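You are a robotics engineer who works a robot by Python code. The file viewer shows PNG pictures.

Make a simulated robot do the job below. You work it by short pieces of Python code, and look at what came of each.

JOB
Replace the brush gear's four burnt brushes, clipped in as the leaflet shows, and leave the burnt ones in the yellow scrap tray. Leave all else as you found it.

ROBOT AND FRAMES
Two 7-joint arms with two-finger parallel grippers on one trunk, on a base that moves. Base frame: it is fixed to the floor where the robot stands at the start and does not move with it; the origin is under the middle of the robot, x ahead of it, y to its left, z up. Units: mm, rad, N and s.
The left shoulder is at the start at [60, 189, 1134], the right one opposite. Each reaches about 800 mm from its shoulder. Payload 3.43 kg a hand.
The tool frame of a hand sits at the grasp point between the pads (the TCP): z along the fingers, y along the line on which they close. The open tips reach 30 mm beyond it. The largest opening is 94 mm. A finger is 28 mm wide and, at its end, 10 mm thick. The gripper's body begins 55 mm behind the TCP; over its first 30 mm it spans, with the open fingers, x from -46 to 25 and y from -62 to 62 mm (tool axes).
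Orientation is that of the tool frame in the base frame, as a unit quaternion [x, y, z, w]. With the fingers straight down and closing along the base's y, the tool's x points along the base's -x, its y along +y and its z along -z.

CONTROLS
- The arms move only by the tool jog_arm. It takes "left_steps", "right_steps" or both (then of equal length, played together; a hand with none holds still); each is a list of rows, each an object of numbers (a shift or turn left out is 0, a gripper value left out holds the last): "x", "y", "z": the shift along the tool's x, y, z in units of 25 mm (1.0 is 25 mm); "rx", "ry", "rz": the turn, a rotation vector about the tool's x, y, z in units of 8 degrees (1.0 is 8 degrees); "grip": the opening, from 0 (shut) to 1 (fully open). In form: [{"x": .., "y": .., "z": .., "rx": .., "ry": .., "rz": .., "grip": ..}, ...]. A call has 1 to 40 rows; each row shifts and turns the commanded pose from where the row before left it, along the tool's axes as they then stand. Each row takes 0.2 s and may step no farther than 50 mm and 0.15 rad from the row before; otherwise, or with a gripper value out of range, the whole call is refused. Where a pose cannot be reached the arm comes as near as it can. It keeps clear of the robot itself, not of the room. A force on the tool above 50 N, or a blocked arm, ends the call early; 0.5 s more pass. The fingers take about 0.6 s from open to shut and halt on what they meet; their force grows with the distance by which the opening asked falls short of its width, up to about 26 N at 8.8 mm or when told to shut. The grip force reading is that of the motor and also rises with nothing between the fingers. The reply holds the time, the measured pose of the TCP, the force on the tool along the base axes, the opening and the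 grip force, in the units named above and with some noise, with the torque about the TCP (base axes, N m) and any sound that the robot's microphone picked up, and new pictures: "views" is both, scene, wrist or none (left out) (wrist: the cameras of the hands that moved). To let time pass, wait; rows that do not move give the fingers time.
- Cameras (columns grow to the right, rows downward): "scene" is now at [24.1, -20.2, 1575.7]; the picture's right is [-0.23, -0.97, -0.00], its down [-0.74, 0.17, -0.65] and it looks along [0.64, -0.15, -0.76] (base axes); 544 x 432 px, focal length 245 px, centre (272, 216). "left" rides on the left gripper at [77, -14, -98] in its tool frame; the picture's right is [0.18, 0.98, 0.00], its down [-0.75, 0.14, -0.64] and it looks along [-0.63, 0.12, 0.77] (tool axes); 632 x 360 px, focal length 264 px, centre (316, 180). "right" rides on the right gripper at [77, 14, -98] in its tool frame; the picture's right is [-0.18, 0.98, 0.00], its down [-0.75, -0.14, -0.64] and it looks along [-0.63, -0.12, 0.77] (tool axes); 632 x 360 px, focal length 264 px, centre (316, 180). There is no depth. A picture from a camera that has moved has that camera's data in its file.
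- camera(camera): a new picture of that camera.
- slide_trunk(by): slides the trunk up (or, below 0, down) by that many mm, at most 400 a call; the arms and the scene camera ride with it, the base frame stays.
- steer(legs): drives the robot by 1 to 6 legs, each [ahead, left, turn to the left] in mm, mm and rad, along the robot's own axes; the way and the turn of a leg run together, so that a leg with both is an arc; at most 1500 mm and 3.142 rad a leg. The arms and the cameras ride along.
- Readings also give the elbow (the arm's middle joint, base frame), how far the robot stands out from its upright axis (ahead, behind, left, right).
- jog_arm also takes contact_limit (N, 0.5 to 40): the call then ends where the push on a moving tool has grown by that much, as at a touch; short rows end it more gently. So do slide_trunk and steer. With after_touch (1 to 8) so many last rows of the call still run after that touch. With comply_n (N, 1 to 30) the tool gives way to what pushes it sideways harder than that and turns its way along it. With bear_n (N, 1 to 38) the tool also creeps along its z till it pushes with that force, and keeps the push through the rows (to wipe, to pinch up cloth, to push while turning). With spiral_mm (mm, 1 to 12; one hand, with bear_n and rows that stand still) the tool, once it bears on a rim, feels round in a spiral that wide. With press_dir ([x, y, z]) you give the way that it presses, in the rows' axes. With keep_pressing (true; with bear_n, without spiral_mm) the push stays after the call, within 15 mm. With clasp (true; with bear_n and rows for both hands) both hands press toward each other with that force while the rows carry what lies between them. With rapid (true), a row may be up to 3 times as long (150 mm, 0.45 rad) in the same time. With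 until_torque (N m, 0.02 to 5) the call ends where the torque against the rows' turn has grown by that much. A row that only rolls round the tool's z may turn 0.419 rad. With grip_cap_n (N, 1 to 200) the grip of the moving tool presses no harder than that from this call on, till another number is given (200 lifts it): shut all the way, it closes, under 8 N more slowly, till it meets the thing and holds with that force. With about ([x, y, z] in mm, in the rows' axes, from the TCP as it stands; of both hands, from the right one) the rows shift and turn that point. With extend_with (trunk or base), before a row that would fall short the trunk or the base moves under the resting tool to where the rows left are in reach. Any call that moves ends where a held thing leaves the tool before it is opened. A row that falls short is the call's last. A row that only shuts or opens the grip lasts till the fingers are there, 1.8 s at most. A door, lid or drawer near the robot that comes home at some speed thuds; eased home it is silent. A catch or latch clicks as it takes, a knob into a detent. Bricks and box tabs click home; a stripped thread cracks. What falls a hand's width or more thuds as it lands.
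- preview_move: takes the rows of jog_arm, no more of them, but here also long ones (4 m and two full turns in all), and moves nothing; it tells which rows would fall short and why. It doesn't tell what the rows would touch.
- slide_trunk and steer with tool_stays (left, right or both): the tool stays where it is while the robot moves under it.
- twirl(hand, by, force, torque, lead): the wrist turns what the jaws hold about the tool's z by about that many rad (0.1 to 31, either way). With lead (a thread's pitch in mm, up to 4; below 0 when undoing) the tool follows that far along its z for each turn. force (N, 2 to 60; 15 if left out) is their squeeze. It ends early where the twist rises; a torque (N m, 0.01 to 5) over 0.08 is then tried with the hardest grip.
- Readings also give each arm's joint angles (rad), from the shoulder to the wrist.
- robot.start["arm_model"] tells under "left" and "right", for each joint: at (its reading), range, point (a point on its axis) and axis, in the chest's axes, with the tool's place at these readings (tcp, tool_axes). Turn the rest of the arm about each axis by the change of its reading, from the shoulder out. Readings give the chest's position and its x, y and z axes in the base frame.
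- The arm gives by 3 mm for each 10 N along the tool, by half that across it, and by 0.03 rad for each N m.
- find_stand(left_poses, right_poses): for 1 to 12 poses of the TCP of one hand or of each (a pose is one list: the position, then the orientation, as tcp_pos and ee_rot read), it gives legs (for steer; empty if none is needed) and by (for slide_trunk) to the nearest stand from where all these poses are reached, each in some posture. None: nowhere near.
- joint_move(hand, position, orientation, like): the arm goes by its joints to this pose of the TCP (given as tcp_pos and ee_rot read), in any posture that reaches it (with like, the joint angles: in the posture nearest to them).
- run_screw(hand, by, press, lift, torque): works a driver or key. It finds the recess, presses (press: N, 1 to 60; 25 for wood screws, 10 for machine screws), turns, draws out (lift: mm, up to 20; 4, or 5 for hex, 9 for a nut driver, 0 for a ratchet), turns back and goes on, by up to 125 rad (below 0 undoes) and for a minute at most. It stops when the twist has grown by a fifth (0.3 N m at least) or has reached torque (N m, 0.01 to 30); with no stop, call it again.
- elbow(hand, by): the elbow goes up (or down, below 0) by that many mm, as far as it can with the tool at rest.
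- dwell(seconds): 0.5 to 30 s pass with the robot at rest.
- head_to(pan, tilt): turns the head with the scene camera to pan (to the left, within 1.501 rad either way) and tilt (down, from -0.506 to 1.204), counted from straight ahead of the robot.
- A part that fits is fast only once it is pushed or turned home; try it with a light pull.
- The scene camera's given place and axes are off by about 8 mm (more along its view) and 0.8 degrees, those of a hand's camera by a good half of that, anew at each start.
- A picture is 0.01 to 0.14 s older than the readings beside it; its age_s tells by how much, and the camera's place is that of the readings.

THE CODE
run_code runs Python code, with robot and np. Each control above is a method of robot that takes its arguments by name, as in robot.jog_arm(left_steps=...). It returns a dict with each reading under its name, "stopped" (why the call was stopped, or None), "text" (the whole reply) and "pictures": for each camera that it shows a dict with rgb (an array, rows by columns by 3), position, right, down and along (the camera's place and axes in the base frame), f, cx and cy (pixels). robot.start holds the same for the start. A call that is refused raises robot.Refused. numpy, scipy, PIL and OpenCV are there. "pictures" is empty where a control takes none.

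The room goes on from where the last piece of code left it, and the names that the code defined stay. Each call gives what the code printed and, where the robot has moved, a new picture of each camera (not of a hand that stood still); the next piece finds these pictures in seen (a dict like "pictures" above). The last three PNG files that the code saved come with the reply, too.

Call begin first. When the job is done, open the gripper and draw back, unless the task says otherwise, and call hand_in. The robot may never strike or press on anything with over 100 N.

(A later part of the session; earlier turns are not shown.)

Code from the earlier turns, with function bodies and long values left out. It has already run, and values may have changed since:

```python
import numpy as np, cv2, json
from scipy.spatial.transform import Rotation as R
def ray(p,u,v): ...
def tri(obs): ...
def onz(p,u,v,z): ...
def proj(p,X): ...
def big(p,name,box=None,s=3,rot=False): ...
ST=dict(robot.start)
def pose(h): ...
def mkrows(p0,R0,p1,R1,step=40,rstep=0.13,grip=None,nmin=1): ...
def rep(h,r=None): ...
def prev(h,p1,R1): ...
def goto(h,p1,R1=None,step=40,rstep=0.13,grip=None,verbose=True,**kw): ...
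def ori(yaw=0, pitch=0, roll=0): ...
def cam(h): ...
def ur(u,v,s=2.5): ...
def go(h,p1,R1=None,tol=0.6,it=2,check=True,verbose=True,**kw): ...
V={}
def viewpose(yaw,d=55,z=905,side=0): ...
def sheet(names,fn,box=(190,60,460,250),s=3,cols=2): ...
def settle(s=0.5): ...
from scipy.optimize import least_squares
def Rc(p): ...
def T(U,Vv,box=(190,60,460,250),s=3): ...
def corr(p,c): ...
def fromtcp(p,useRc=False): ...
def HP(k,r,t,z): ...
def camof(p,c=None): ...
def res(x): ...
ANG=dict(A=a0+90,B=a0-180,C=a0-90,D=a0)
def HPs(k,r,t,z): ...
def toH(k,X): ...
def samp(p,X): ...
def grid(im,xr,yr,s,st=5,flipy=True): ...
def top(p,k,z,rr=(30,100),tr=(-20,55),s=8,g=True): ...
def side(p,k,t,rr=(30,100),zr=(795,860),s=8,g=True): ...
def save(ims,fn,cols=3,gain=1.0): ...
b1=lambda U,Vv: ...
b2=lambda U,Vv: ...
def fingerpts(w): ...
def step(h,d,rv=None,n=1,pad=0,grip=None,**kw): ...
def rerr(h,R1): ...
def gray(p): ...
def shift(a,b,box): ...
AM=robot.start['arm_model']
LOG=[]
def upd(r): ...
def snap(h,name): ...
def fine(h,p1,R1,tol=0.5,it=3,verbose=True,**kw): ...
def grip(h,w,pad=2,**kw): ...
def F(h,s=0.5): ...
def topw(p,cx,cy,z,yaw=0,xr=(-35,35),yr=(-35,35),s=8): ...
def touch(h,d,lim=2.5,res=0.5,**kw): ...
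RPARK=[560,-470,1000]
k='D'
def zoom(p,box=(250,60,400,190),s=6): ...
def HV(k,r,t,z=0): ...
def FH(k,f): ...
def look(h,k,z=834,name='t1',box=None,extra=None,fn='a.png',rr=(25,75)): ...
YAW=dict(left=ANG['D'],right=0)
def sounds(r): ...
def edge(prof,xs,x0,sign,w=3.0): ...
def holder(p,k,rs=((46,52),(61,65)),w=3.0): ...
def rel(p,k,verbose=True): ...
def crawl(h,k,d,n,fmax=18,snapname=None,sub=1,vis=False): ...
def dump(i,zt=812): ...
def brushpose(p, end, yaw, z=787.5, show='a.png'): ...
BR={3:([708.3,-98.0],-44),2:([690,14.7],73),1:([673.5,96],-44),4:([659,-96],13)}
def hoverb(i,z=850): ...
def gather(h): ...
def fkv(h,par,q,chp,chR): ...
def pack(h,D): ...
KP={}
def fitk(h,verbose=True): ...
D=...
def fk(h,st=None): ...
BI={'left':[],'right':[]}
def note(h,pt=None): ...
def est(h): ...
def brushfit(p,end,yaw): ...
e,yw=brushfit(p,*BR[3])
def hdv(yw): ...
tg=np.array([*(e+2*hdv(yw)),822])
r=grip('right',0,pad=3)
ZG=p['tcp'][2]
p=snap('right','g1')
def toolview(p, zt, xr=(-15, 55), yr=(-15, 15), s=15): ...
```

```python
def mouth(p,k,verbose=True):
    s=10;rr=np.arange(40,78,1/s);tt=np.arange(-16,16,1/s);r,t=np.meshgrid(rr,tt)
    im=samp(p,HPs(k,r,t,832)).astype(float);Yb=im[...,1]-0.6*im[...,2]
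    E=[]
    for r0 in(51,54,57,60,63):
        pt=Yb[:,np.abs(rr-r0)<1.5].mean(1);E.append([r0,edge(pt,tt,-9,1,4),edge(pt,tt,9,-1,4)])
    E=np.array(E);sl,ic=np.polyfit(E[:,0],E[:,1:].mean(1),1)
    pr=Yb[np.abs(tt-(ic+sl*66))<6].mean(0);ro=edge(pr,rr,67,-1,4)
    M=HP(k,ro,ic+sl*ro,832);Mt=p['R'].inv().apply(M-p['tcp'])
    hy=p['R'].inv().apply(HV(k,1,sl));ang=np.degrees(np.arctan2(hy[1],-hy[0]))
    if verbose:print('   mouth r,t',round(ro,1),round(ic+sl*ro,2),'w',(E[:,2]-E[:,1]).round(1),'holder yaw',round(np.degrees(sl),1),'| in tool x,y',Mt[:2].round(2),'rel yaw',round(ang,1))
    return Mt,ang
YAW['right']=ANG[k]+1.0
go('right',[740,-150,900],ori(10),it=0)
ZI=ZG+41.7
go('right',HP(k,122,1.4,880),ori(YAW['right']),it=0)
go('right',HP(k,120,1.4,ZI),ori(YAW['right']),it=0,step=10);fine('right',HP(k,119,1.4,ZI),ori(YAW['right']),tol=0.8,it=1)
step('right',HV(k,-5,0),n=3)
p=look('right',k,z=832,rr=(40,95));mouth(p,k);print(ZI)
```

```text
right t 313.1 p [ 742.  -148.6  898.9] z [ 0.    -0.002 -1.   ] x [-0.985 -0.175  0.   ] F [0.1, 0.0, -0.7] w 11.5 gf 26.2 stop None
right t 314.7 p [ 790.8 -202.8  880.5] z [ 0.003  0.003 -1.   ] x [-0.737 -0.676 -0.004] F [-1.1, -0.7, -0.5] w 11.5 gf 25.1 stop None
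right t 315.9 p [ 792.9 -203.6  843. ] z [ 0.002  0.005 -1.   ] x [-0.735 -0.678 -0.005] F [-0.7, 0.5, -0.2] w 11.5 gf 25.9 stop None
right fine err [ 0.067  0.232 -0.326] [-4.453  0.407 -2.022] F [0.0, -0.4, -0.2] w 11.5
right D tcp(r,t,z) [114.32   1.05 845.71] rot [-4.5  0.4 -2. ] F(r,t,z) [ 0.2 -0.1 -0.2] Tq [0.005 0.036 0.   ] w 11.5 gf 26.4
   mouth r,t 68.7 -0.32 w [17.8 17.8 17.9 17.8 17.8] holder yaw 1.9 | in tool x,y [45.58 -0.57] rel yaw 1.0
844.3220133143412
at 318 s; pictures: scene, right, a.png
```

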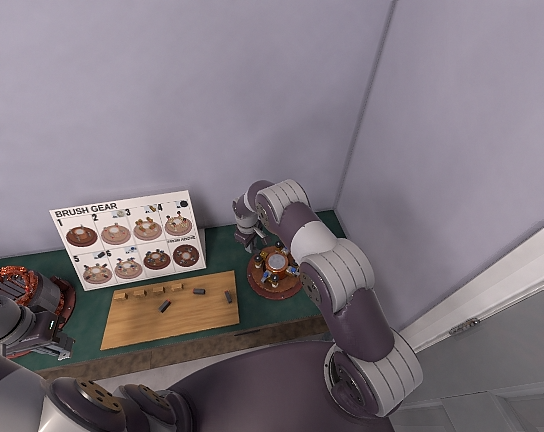

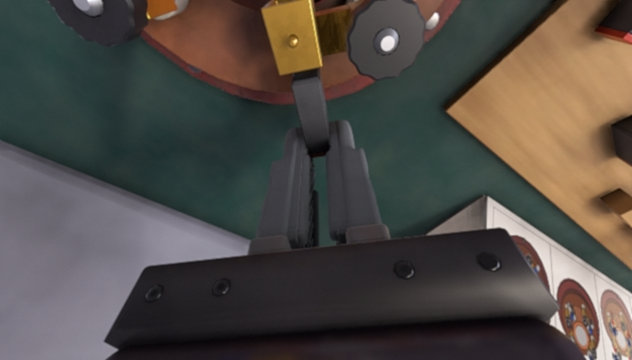

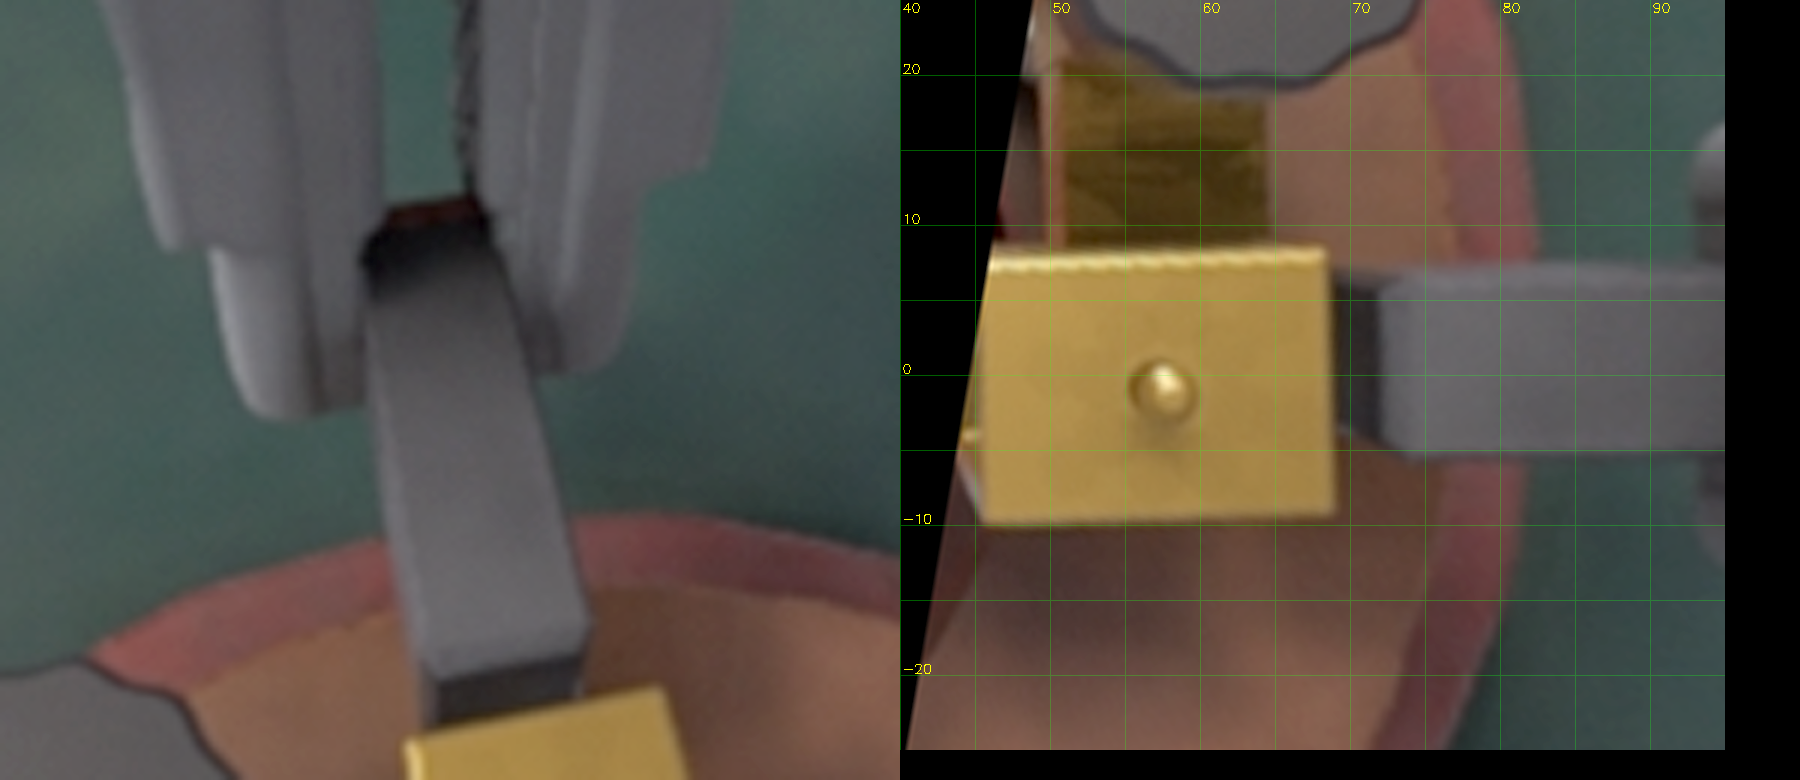

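```python
def feed(h,k,d,n,axis,fstop=6,gain=0.10,dead=1.2,vis=False,first=(0,0,0)):
    # d: step in (r,t,z); axis: index of the feed axis; gives way on the others
    c=np.array(first,float)
    for i in range(n):
        dd=np.array(d,float)+c
        r=step(h,HV(k,*dd),n=max(1,int(np.linalg.norm(dd))),pad=4);sounds(r)
        f=FH(k,np.array(ST[h+'_contact_force']));x=''
        if vis:
            p=snap(h,'v');x=mouth(p,k,False);x=(x[0][:2].round(1),round(x[1],1))
        print(i,toH(k,est(h)).round(1),x,'F',f,'Tq',FH(k,np.array(ST[h+'_wrist_torque'])*100)/100,'w',ST[h+'_grip_width'])
        c=np.where(np.abs(f)>dead,np.clip(f*gain,-0.6,0.6),0);c[axis]=0
        if r['stopped'] or -f[axis]*np.sign(d[axis])>fstop or np.linalg.norm(f)>2.2*fstop or 'click' in r['text']:return False
    return True
feed('right',k,(-1.5,0,0),7,0,fstop=5,vis=True,first=(0,-0.3,-1.1))
p=look('right',k,z=832,rr=(40,95));mouth(p,k);
```

```text
0 [113.3   0.7 844.8] (array([43.6, -0.3]), np.float64(0.7)) F [-0.4 -0.4 -0.4] Tq [-0.007  0.007 -0.04 ] w 11.5
1 [111.9   1.7 844.2] (array([43.2, -1.3]), np.float64(0.8)) F [1.1 0.5 0.1] Tq [ 0.022 -0.006  0.01 ] w 11.5
2 [110.8   2.2 844.6] (array([41.7, -1.7]), np.float64(0.7)) F [ 0.2 -0.8 -0.4] Tq [-0.034 -0.023  0.05 ] w 11.5
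3 [109.7   1.8 843.9] (array([41.5, -1.2]), np.float64(0.0)) F [ 2.2 -0.1 -0.1] Tq [-0.017 -0.079  0.   ] w 11.5
4 [108.4   2.1 844.2] (array([40.6, -0.8]), np.float64(-0.9)) F [ 4.2 -1.  -1.4] Tq [-0.001 -0.106  0.04 ] w 11.5
5 [108.4   1.  844.5] (array([39.7, -0.4]), np.float64(-2.1)) F [ 5.4 -1.6 -1. ] Tq [-0.001 -0.106  0.06 ] w 11.5
right D tcp(r,t,z) [108.17   0.92 844.5 ] rot [-2.3 -5.2  2.4] F(r,t,z) [ 4.7 -1.8 -1.2] Tq [-0.084 -0.139  0.07 ] w 11.5 gf 25.9
   mouth r,t 68.6 -0.25 w [18.1 18.1 18.1 18.  18.1] holder yaw -1.1 | in tool x,y [39.6  -0.33] rel yaw -2.2
at 325 s; pictures: scene, right, a.png
```

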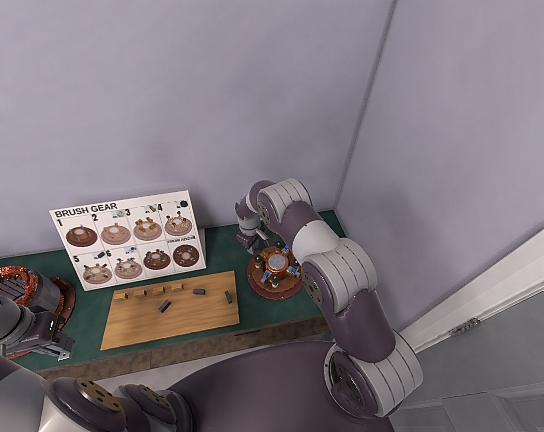

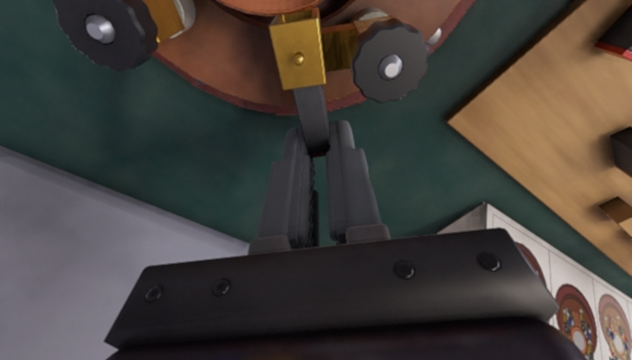

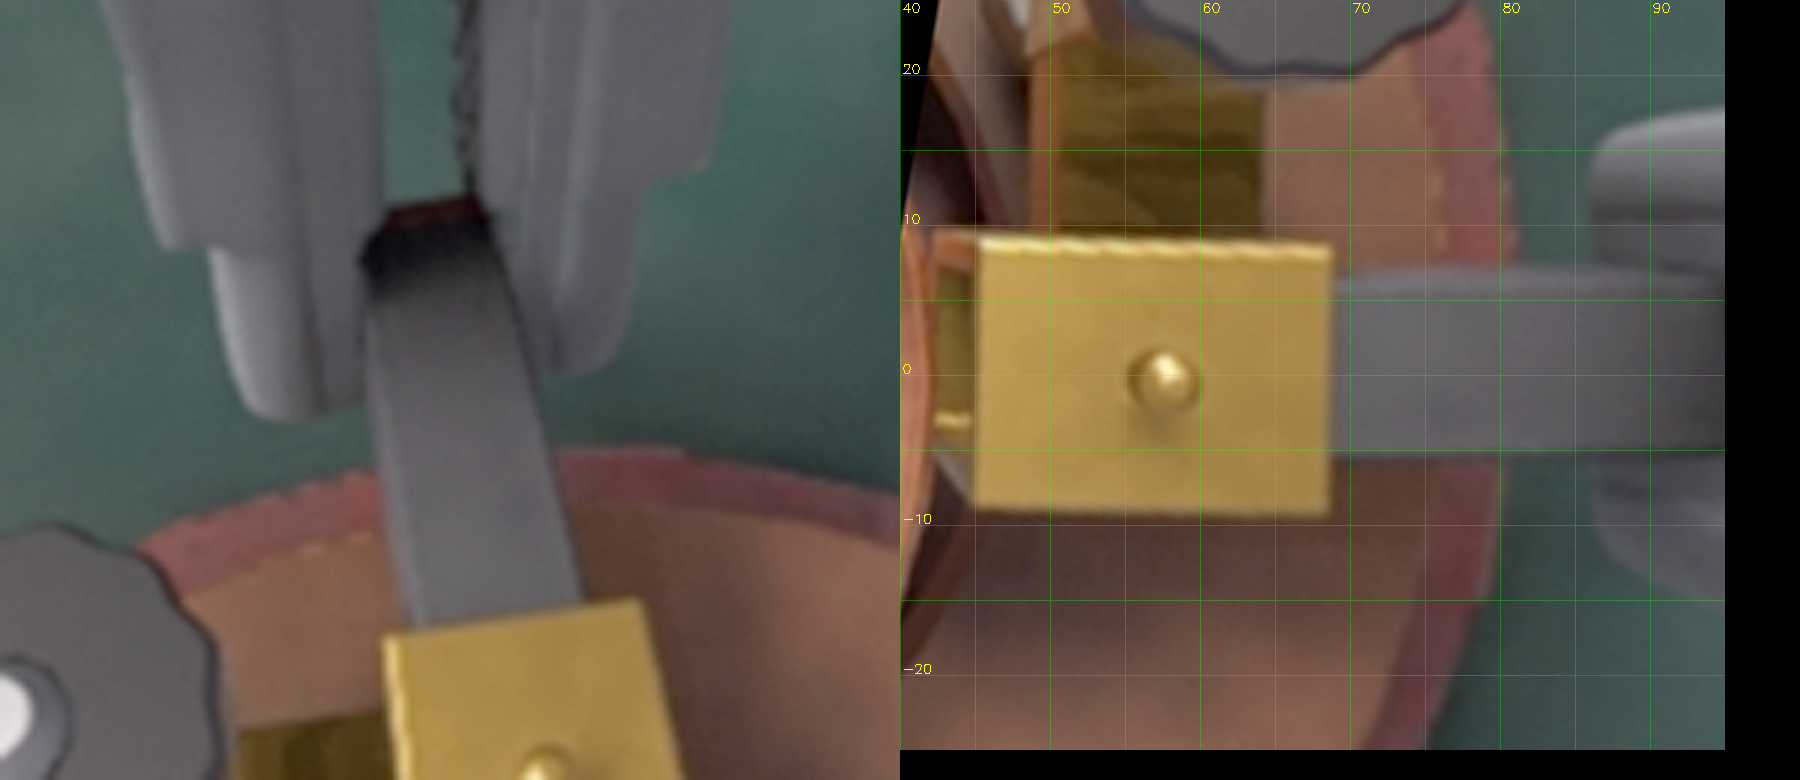

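```python
step('right',HV(k,1.2,-0.3,-1.0),pad=3)
p=look('right',k,z=832,rr=(40,95));mouth(p,k);
feed('right',k,(-1.0,0,0),6,0,fstop=4,vis=True)
p=look('right',k,z=832,rr=(40,95));mouth(p,k);
```

```text
right D tcp(r,t,z) [105.9    0.82 843.35] rot [-8.2 -1.   2.4] F(r,t,z) [-0.2 -2.2 -0.5] Tq [-0.021 -0.008  0.07 ] w 11.5 gf 25.7
   mouth r,t 67.3 -0.31 w [18.  18.  18.  18.  17.9] holder yaw -0.8 | in tool x,y [38.55 -0.27] rel yaw -1.9
0 [105.6   1.1 842.5] (array([38.1, -0.3]), np.float64(-1.8)) F [ 1.2 -3.2  1.4] Tq [-0.008  0.021  0.06 ] w 11.5
1 [105.6   1.1 842.5] (array([38. , -0.3]), np.float64(-1.9)) F [ 0.9 -2.6  0.9] Tq [-0.014 -0.001  0.09 ] w 11.5
2 [103.3   0.6 841.6] (array([36.9, -0.1]), np.float64(-1.8)) F [ 1.1 -0.2  2.4] Tq [-0.003  0.056  0.01 ] w 11.5
3 [102.9  -0.2 842.8] (array([35.2,  0. ]), np.float64(-1.9)) F [0.5 0.5 0.2] Tq [ 0.027  0.03  -0.02 ] w 11.5
4 [100.9   0.1 842.5] (array([34.2, -0.1]), np.float64(-2.0)) F [-0.7  0.2  0.3] Tq [-0.007 -0.007  0.01 ] w 11.5
5 [100.4   0.6 842.3] (array([33.9, -0.2]), np.float64(-1.9)) F [-0.  -1.8 -0.5] Tq [ 0.022 -0.02   0.03 ] w 11.5
right D tcp(r,t,z) [100.36   0.63 842.32] rot [-5.6 -2.2  2.4] F(r,t,z) [ 0.9 -0.9  0. ] Tq [-0.019 -0.037  0.03 ] w 11.5 gf 26.3
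   mouth r,t 66.5 -0.22 w [17.9 17.8 17.9 17.8 17.8] holder yaw -0.6 | in tool x,y [33.83 -0.16] rel yaw -1.7
at 334 s; pictures: scene, right, a.png
```

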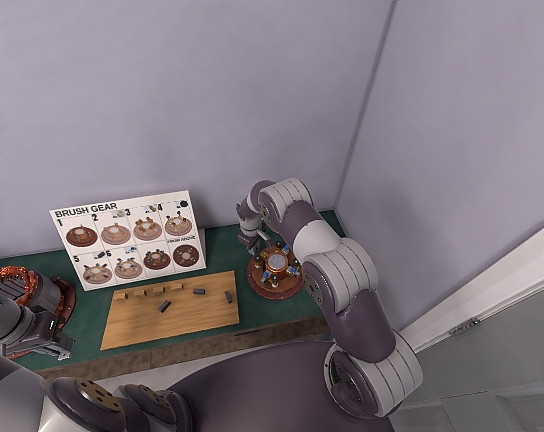

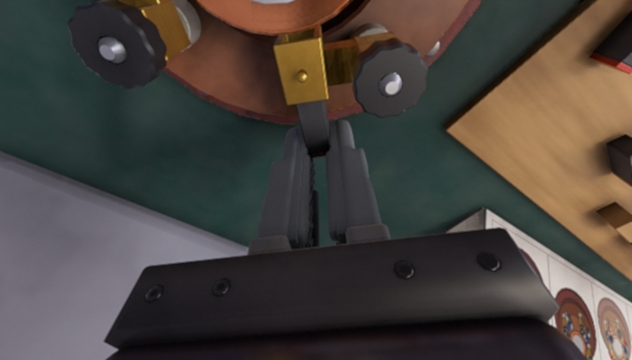

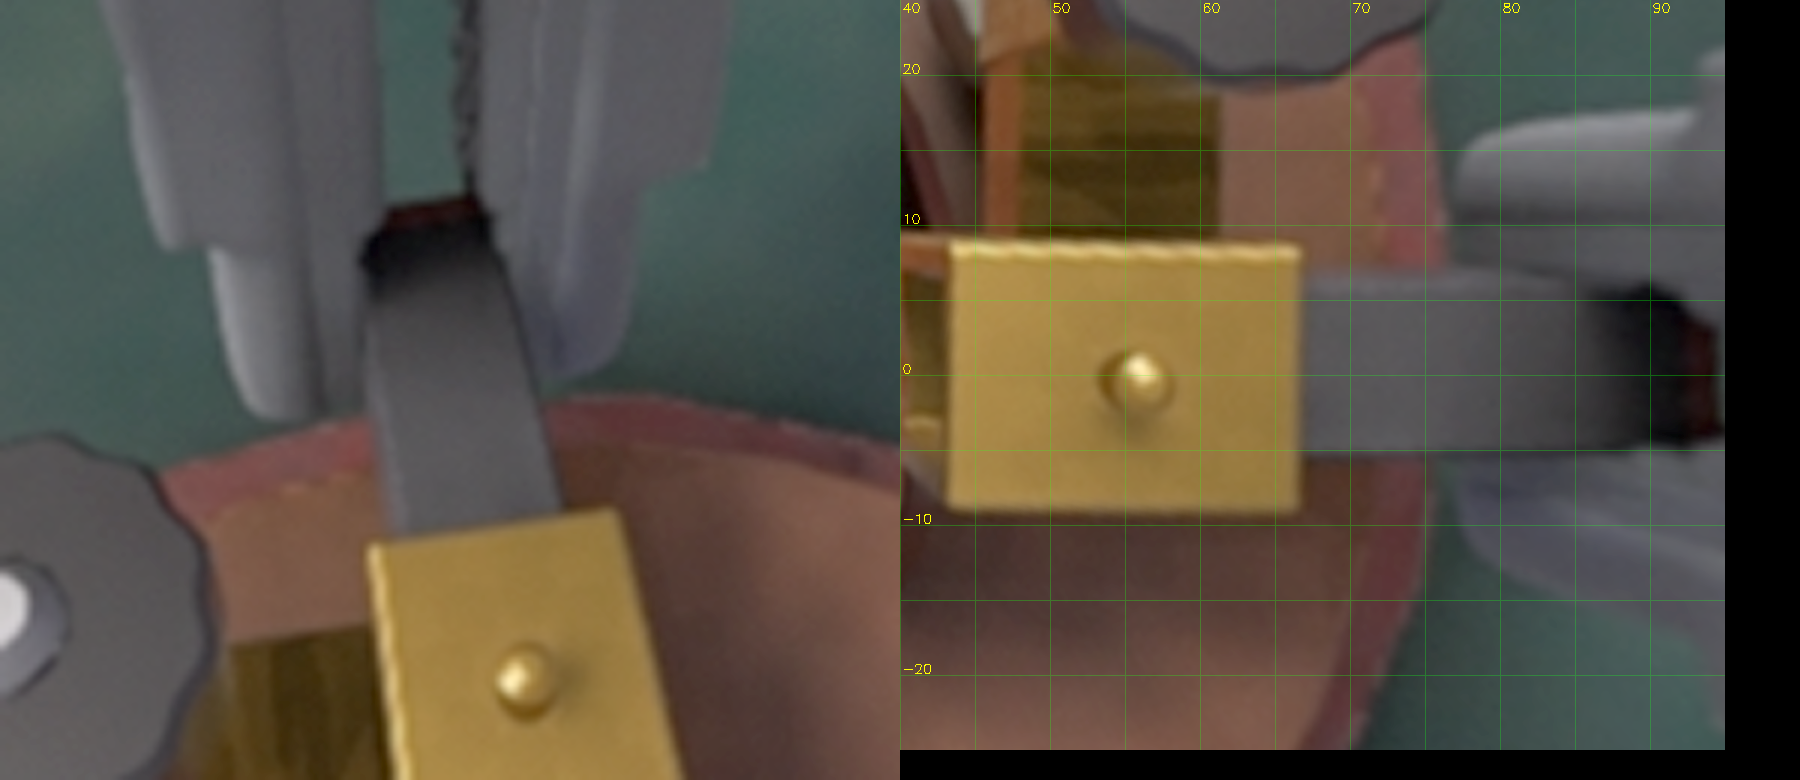

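```python
step('right',HV(k,-1,-0.75,0),rv=[0,0,np.radians(-1.4)],pad=3);YAW['right']=ANG[k]-0.4
feed('right',k,(-2.0,0,0),7,0,fstop=4,vis=True) and feed('right',k,(-0.8,0,0),9,0,fstop=3.5,vis=True)
p=look('right',k,z=829,rr=(30,90));mouth(p,k);
```

```text
0 [ 97.2   0.  842.2] (array([30.7, -0.2]), np.float64(-0.7)) F [ 1.7 -2.9 -0.2] Tq [-0.075 -0.054  0.07 ] w 11.5
1 [ 94.6  -0.6 842.4] (array([28.9, -0.2]), np.float64(-0.6)) F [ 0.3 -1.6 -0.3] Tq [-0.058  0.025  0.02 ] w 11.5
2 [ 92.4  -1.  842.8] (array([25.9,  0.2]), np.float64(-0.6)) F [-0.3  0.1  0. ] Tq [-0.042 -0.002  0.03 ] w 11.5
3 [ 90.7  -0.1 842.5] (array([24.3, -0.2]), np.float64(-0.6)) F [-0.1  1.6 -0.8] Tq [-0.015  0.013  0.   ] w 11.5
4 [ 89.1  -0.4 842.6] (array([22.3, -0.2]), np.float64(-0.7)) F [ 0.9 -0.7 -0.5] Tq [-0.027 -0.03   0.03 ] w 11.5
5 [ 87.5  -0.6 842.6] (array([20.8, -0.2]), np.float64(-0.7)) F [-0.6 -0.1  0.4] Tq [ 0.003 -0.056  0.01 ] w 11.5
6 [ 85.4  -0.2 842.5] (array([18.8, -0.2]), np.float64(-0.3)) F [ 0.6 -1.7 -1.8] Tq [-0.013 -0.015  0.01 ] w 11.5
0 [ 84.6  -0.7 843.2] (array([17.4,  0.1]), np.float64(-0.3)) F [-1.  -0.3 -0.8] Tq [ 0.001 -0.014  0.02 ] w 11.5
1 [ 84.7  -0.3 843.1] (array([16.9, -0.3]), np.float64(-0.3)) F [-0.6 -2.3 -0.4] Tq [-0.035 -0.009  0.06 ] w 11.5
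2 [ 84.1  -0.4 843.1] (array([16.6, -0.2]), np.float64(-0.1)) F [ 1.2 -1.6 -1.3] Tq [-0.032 -0.051  0.01 ] w 11.5
3 [ 82.4  -0.4 842.6] (array([16. , -0.1]), np.float64(0.0)) F [ 2.7 -1.3 -2.3] Tq [-0.018 -0.171  0.04 ] w 11.5
4 [ 82.7  -0.5 843. ] (array([15.8, -0.2]), np.float64(-0.2)) F [ 1.5 -0.8 -2.7] Tq [-0.018 -0.171  0.03 ] w 11.5
5 [ 83.4  -0.6 843.5] (array([15.4, -0.3]), np.float64(-0.3)) F [ 2.4 -0.1 -1.4] Tq [ 0.007 -0.113  0.01 ] w 11.5
6 [ 83.4  -0.1 844. ] (array([15.1, -0.2]), np.float64(0.1)) F [ 5.7  0.7 -2. ] Tq [ 0.007 -0.113 -0.05 ] w 11.5
right D tcp(r,t,z) [ 83.43  -0.09 844.  ] rot [-3.  -3.3 -1. ] F(r,t,z) [ 5.5  1.  -1.6] Tq [ 0.051 -0.139 -0.04 ] w 11.5 gf 26.5
   mouth r,t 68.3 -0.21 w [18.1 18.2 18.1 18.1 18.1] holder yaw -0.5 | in tool x,y [15.15 -0.18] rel yaw -0.1
at 352 s; pictures: scene, right, a.png
```

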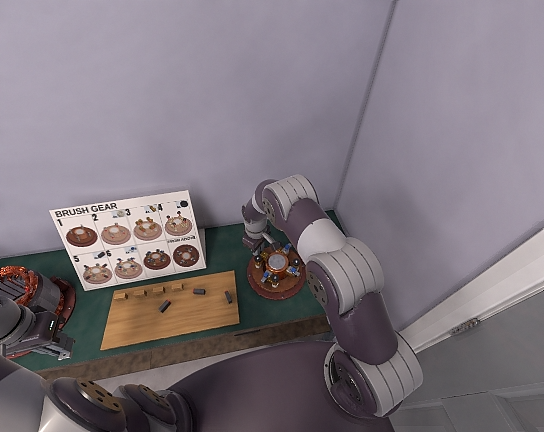

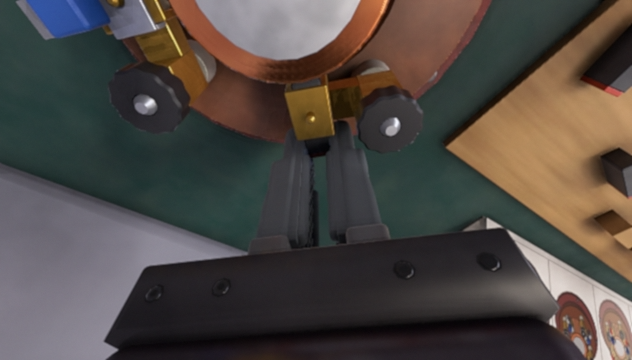

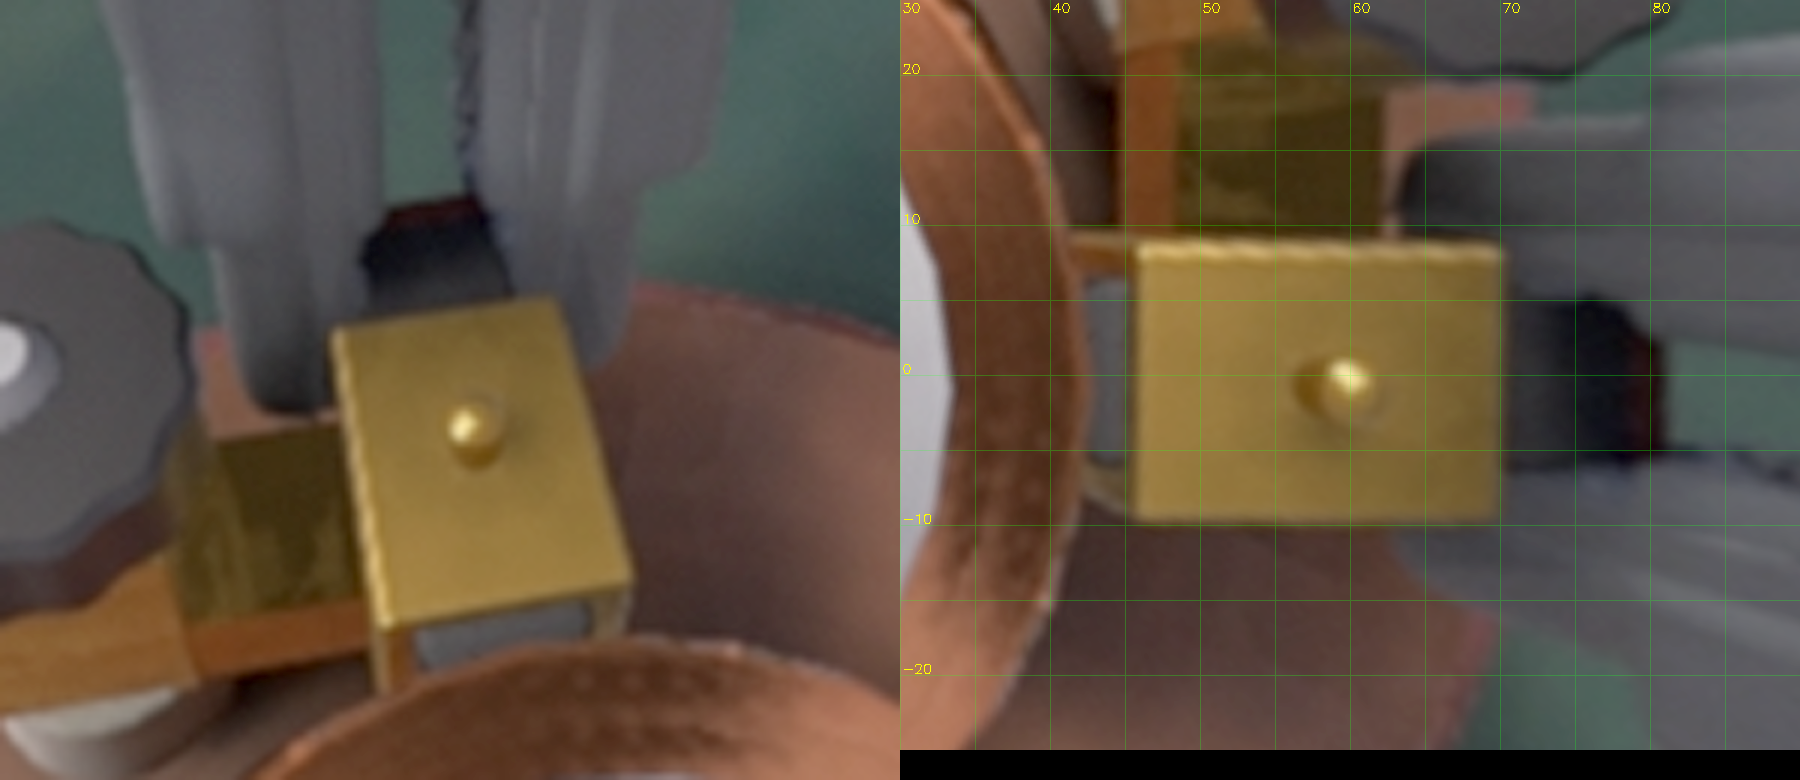

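```python
step('right',HV(k,0.5,0,0),pad=1)
r=grip('right',17,pad=2);sounds(r)
r=step('right',HV(k,0.7,0,22),n=11,contact_limit=4);sounds(r)
step('right',(0,0,25),n=2)
p=look('right',k,z=829,rr=(30,90),name='D_new',fn='b.png');mouth(p,k)
step('right',(0,0,60),n=2)
go('right',RPARK,ori(0),it=0)
YAW['left']=ANG[k]
go('left',[640,-60,1000],ori(20),it=0)
go('left',HP(k,68.5,-0.4,915),ori(ANG[k]),it=0)
go('left',HP(k,68.5,-0.4,892),ori(ANG[k]),it=0,step=10);fine('left',HP(k,68.5,-0.4,890),ori(ANG[k]),tol=0.8,it=1)
p=look('left',k,z=832)
save([zoom(V['t1'],(270,60,380,170),s=7),zoom(V['D_upb4'],(270,60,380,170),s=7)],'c.png',cols=2,gain=1.4)
```

```text
>> stopped in row 3 (right hand): the force on the tool changed by as much as was asked; the commanded pose now lies on the row's line, as far along as the tool got
right D tcp(r,t,z) [ 79.38  -0.07 869.78] rot [-3.7 -1.4 -1. ] F(r,t,z) [ 0.4 -1.5  0.2] Tq [-0.006 -0.022  0.01 ] w 16.8 gf 0.0
   mouth r,t 67.2 -0.0 w [18.1 18.1 18.  17.9 17.9] holder yaw -0.6 | in tool x,y [12.09  0.11] rel yaw -0.1
right t 359.8 p [ 562.  -467.6  999. ] z [ 0.002  0.    -1.   ] x [-1.    -0.002 -0.002] F [0.4, -0.4, 0.8] w 16.8 gf 0.1 stop None
left t 362.1 p [640.4 -61.7 999.6] z [-0.003  0.006 -1.   ] x [-0.94  -0.341  0.001] F [0.8, 0.3, 0.2] w 11.0 gf 26.0 stop None
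left t 363.9 p [ 753.7 -238.   917.4] z [-0.002 -0.007 -1.   ] x [-0.748 -0.664  0.006] F [0.4, -0.1, -0.2] w 11.0 gf 26.1 stop None
left t 365.4 p [ 754.9 -240.4  890.8] z [ 0.007  0.005 -1.   ] x [-0.748 -0.664 -0.008] F [-0.1, 0.8, -0.1] w 11.0 gf 26.0 stop None
left fine err [-0.398  1.609 -0.108] [6.767 4.716 7.249] F [1.0, -1.4, 0.0] w 11.0
left D tcp(r,t,z) [ 69.54   0.17 890.7 ] rot [4.9 4.  7.2] F(r,t,z) [-0.4  0.9 -0.2] Tq [-0.02  -0.022  0.04 ] w 11.0 gf 26.5
at 366 s; pictures: scene, right, left, b.png, a.png, c.png
```

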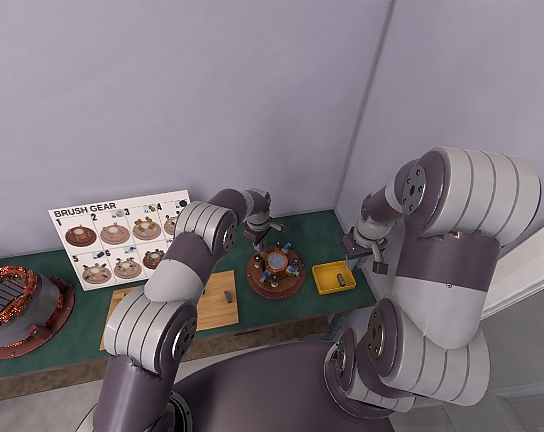

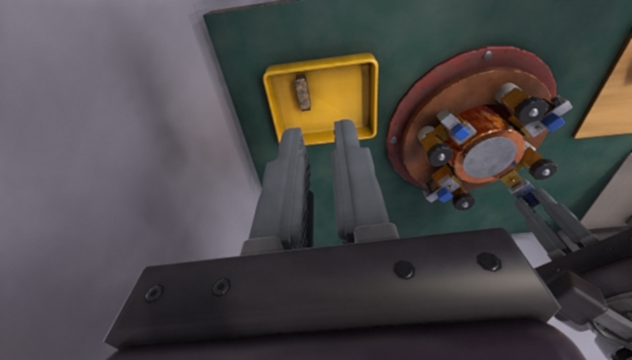

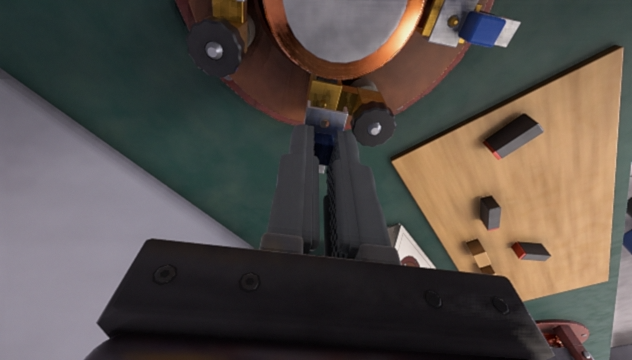

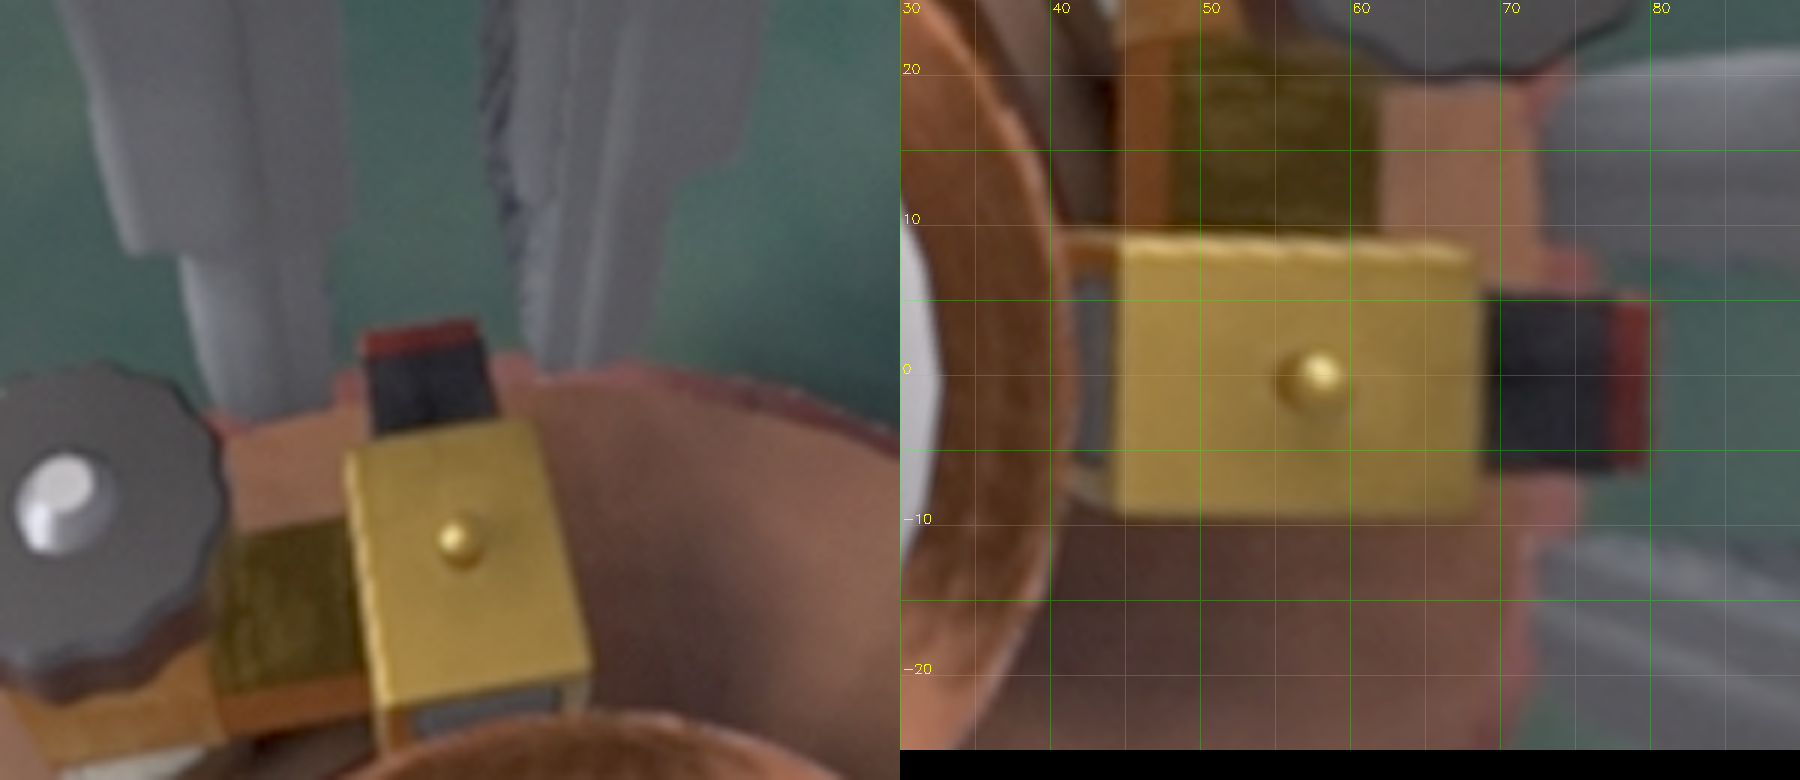

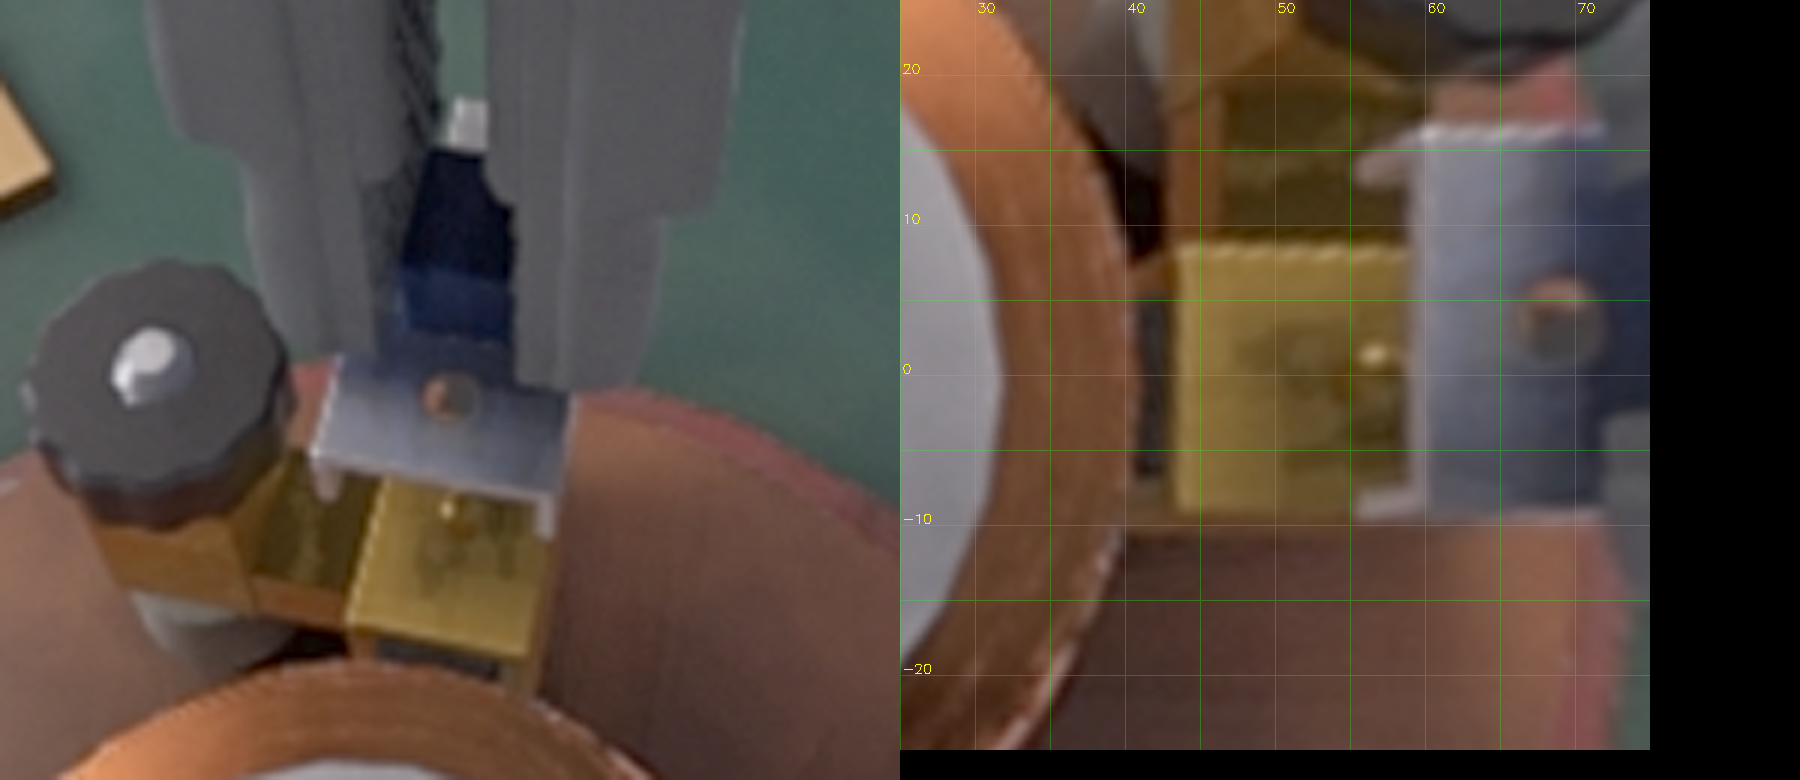

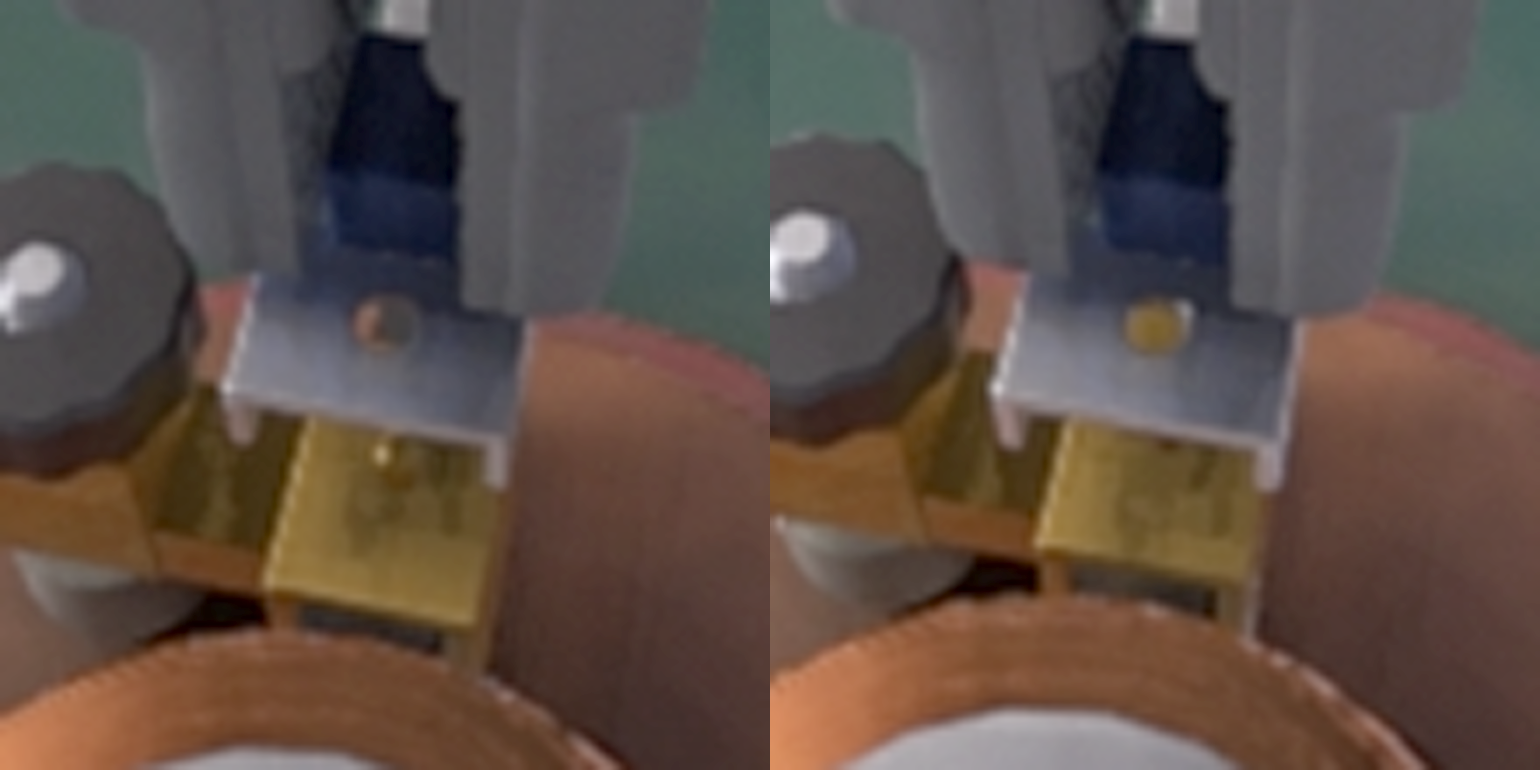

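```python
def inner(p,k,verbose=True):
    s=10;rr=np.arange(36,56,1/s);tt=np.arange(-16,16,1/s);r,t=np.meshgrid(rr,tt)
    im=samp(p,HPs(k,r,t,832)).astype(float);Yb=im[...,1]-0.6*im[...,2];Yb=np.minimum(Yb,im[...,0]-im[...,2])
    pr=Yb[np.abs(tt)<4].mean(0);ri=edge(pr,rr,43,1,3.5)
    pt=Yb[:,(rr>ri+0.8)&(rr<ri+3)].mean(1);t1,t2=edge(pt,tt,-9,1,3.5),edge(pt,tt,9,-1,3.5)
    M=HP(k,ri,(t1+t2)/2,832);d=toH(k,p['tcp'])-toH(k,M)+[43,0,0];d[2]=p['tcp'][2]
    # position of the clip hole (14 mm toward the camera, 33.5 down) relative to the holder
    Hh=toH(k,p['tcp']+p['R'].apply([14,0,33.5]))-toH(k,M)+[43,0,832]
    if verbose:print('   inner',round(ri,1),round(t1,1),round(t2,1),'w',round(t2-t1,1),'tcp rel',d.round(2),'hole rel',Hh.round(2))
    return Hh
for n in ['D_grip']+['D_up%d'%i for i in range(7)]+['D_upb%d'%i for i in range(5)]+['t1']:
    print(n,end='');inner(V[n],k)
```

```text
D_grip   inner 43.5 -9.5 8.8 w 18.3 tcp rel [ 68.63   0.48 867.62] hole rel [ 54.46   0.47 834.19]
D_up0   inner 43.3 -10.0 8.4 w 18.4 tcp rel [ 68.43   0.42 867.85] hole rel [ 54.33   0.49 834.39]
D_up1   inner 44.0 -10.4 8.6 w 19.0 tcp rel [ 67.73   0.09 871.65] hole rel [ 53.64   0.18 838.19]
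D_up2   inner 43.8 -10.6 8.4 w 19.0 tcp rel [ 67.89  -0.02 871.72] hole rel [ 53.77   0.11 838.26]
D_up3   inner 43.1 -10.4 8.7 w 19.1 tcp rel [ 67.8    0.05 872.39] hole rel [ 53.73   0.16 838.92]
D_up4   inner 43.6 -9.2 8.7 w 17.9 tcp rel [ 68.18  -0.46 873.28] hole rel [ 54.01  -0.46 839.85]
D_up5   inner 43.6 -9.3 8.6 w 17.9 tcp rel [ 68.18  -0.36 873.28] hole rel [ 54.    -0.39 839.86]
D_up6   inner 43.4 -10.1 9.1 w 19.2 tcp rel [ 68.17   0.26 874.87] hole rel [ 54.04   0.22 841.42]
D_upb0   inner 43.6 -9.3 8.5 w 17.8 tcp rel [ 68.19  -0.65 877.17] hole rel [ 54.03  -0.69 843.74]
D_upb1   inner 43.4 -8.6 9.2 w 17.8 tcp rel [ 68.01   0.04 879.97] hole rel [ 53.86   0.02 846.54]
D_upb2   inner 43.6 -9.1 8.7 w 17.8 tcp rel [ 67.98  -0.35 883.34] hole rel [ 53.79  -0.35 849.92]
D_upb3   inner 43.6 -9.8 8.2 w 18.0 tcp rel [ 67.49   0.06 886.59] hole rel [ 53.33   0.08 853.16]
D_upb4   inner 43.6 -9.5 8.4 w 17.9 tcp rel [ 66.33   0.18 889.55] hole rel [ 52.19   0.19 856.11]
t1   inner 43.4 -9.0 8.8 w 17.8 tcp rel [ 69.14   0.27 890.7 ] hole rel [ 55.17   0.41 857.19]
at 366 s; pictures: none, as the robot has not moved
```

```python
def clipdown(k,tgt,zs,fstop=8,g=0.6):
    h='left'
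    p=snap(h,'v');Hh=inner(p,k,False)
    for dz in zs:
        e=np.array(tgt)-Hh[:2];f=FH(k,np.array(ST[h+'_contact_force']))
        c=np.where(np.abs(e)>0.25,np.clip(g*e,-0.8,0.8),0)
        if Hh[2]<839.5: c=np.where(np.abs(f[:2])>1.5,np.clip(0.08*f[:2],-0.4,0.4),0)*[0.5,1]
        r=step(h,HV(k,c[0],c[1],-dz),n=max(1,int(dz)),pad=4);sounds(r)
        f=FH(k,np.array(ST[h+'_contact_force']));p=snap(h,'v');Hh=inner(p,k,False)
        print('hole',Hh.round(1),'F',f,'Tq',FH(k,np.array(ST[h+'_wrist_torque'])*100)/100,'w',ST[h+'_grip_width'])
        if r['stopped'] or f[2]>fstop or np.linalg.norm(f)>2*fstop or 'heard' in r['text']:return False
    return True
step('left',(0,0,0),rv=-rerr('left',ori(ANG[k]-0.3))/1000*0.7)
clipdown(k,(54.3,-0.2),[3,3,2,2,1,1,1,1,1,1,1],fstop=4)
p=look('left',k,z=832);inner(p,k)
```

```text
hole [ 56.6  -0.6 852.9] F [-0.6 -0.2 -0.2] Tq [ 0.006  0.022 -0.02 ] w 11.0
hole [ 54.1  -1.1 851. ] F [ 0.3  0.  -0.2] Tq [0.007 0.007 0.02 ] w 11.0
hole [ 54.5   0.2 848.8] F [-0.9 -0.3 -0.6] Tq [ 0.013  0.015 -0.02 ] w 11.0
hole [ 55.2   0.6 846.6] F [-0.4 -0.9  0.6] Tq [ 0.    0.   -0.02] w 11.0
hole [ 54.3  -0.2 845.3] F [ 0.6 -0.   0.1] Tq [ 0.007 -0.007  0.   ] w 11.0
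hole [ 54.3  -0.2 845.3] F [-0.6  0.5  0. ] Tq [-0.028 -0.002  0.02 ] w 11.0
hole [ 54.9   0.2 843.4] F [-0.2 -1.1 -0.4] Tq [-0.022  0.006  0.02 ] w 11.0
hole [ 54.4  -1.6 844.2] F [ 0.   0.6 -0.1] Tq [ 0.007  0.007 -0.04 ] w 11.0
hole [ 54.    0.2 842.5] F [-0.3 -0.3 -1.2] Tq [-0.013 -0.015  0.   ] w 11.0
hole [ 54.9   0.4 840.3] F [-0.1  0.6  0.3] Tq [-0.013 -0.015 -0.02 ] w 11.0
hole [ 53.9   0.5 841.4] F [ 0.9 -0.4 -0.4] Tq [-0.027 -0.03   0.01 ] w 11.0
left D tcp(r,t,z) [ 68.26   0.05 874.92] rot [-3.7 -1.4 -1.7] F(r,t,z) [-0.2 -0.4  0. ] Tq [0.028 0.002 0.   ] w 11.0 gf 26.3
   inner 43.4 -10.0 9.1 w 19.1 tcp rel [ 67.86   0.5  874.92] hole rel [ 53.86   0.44 841.42]
at 381 s; pictures: scene, left, a.png
```

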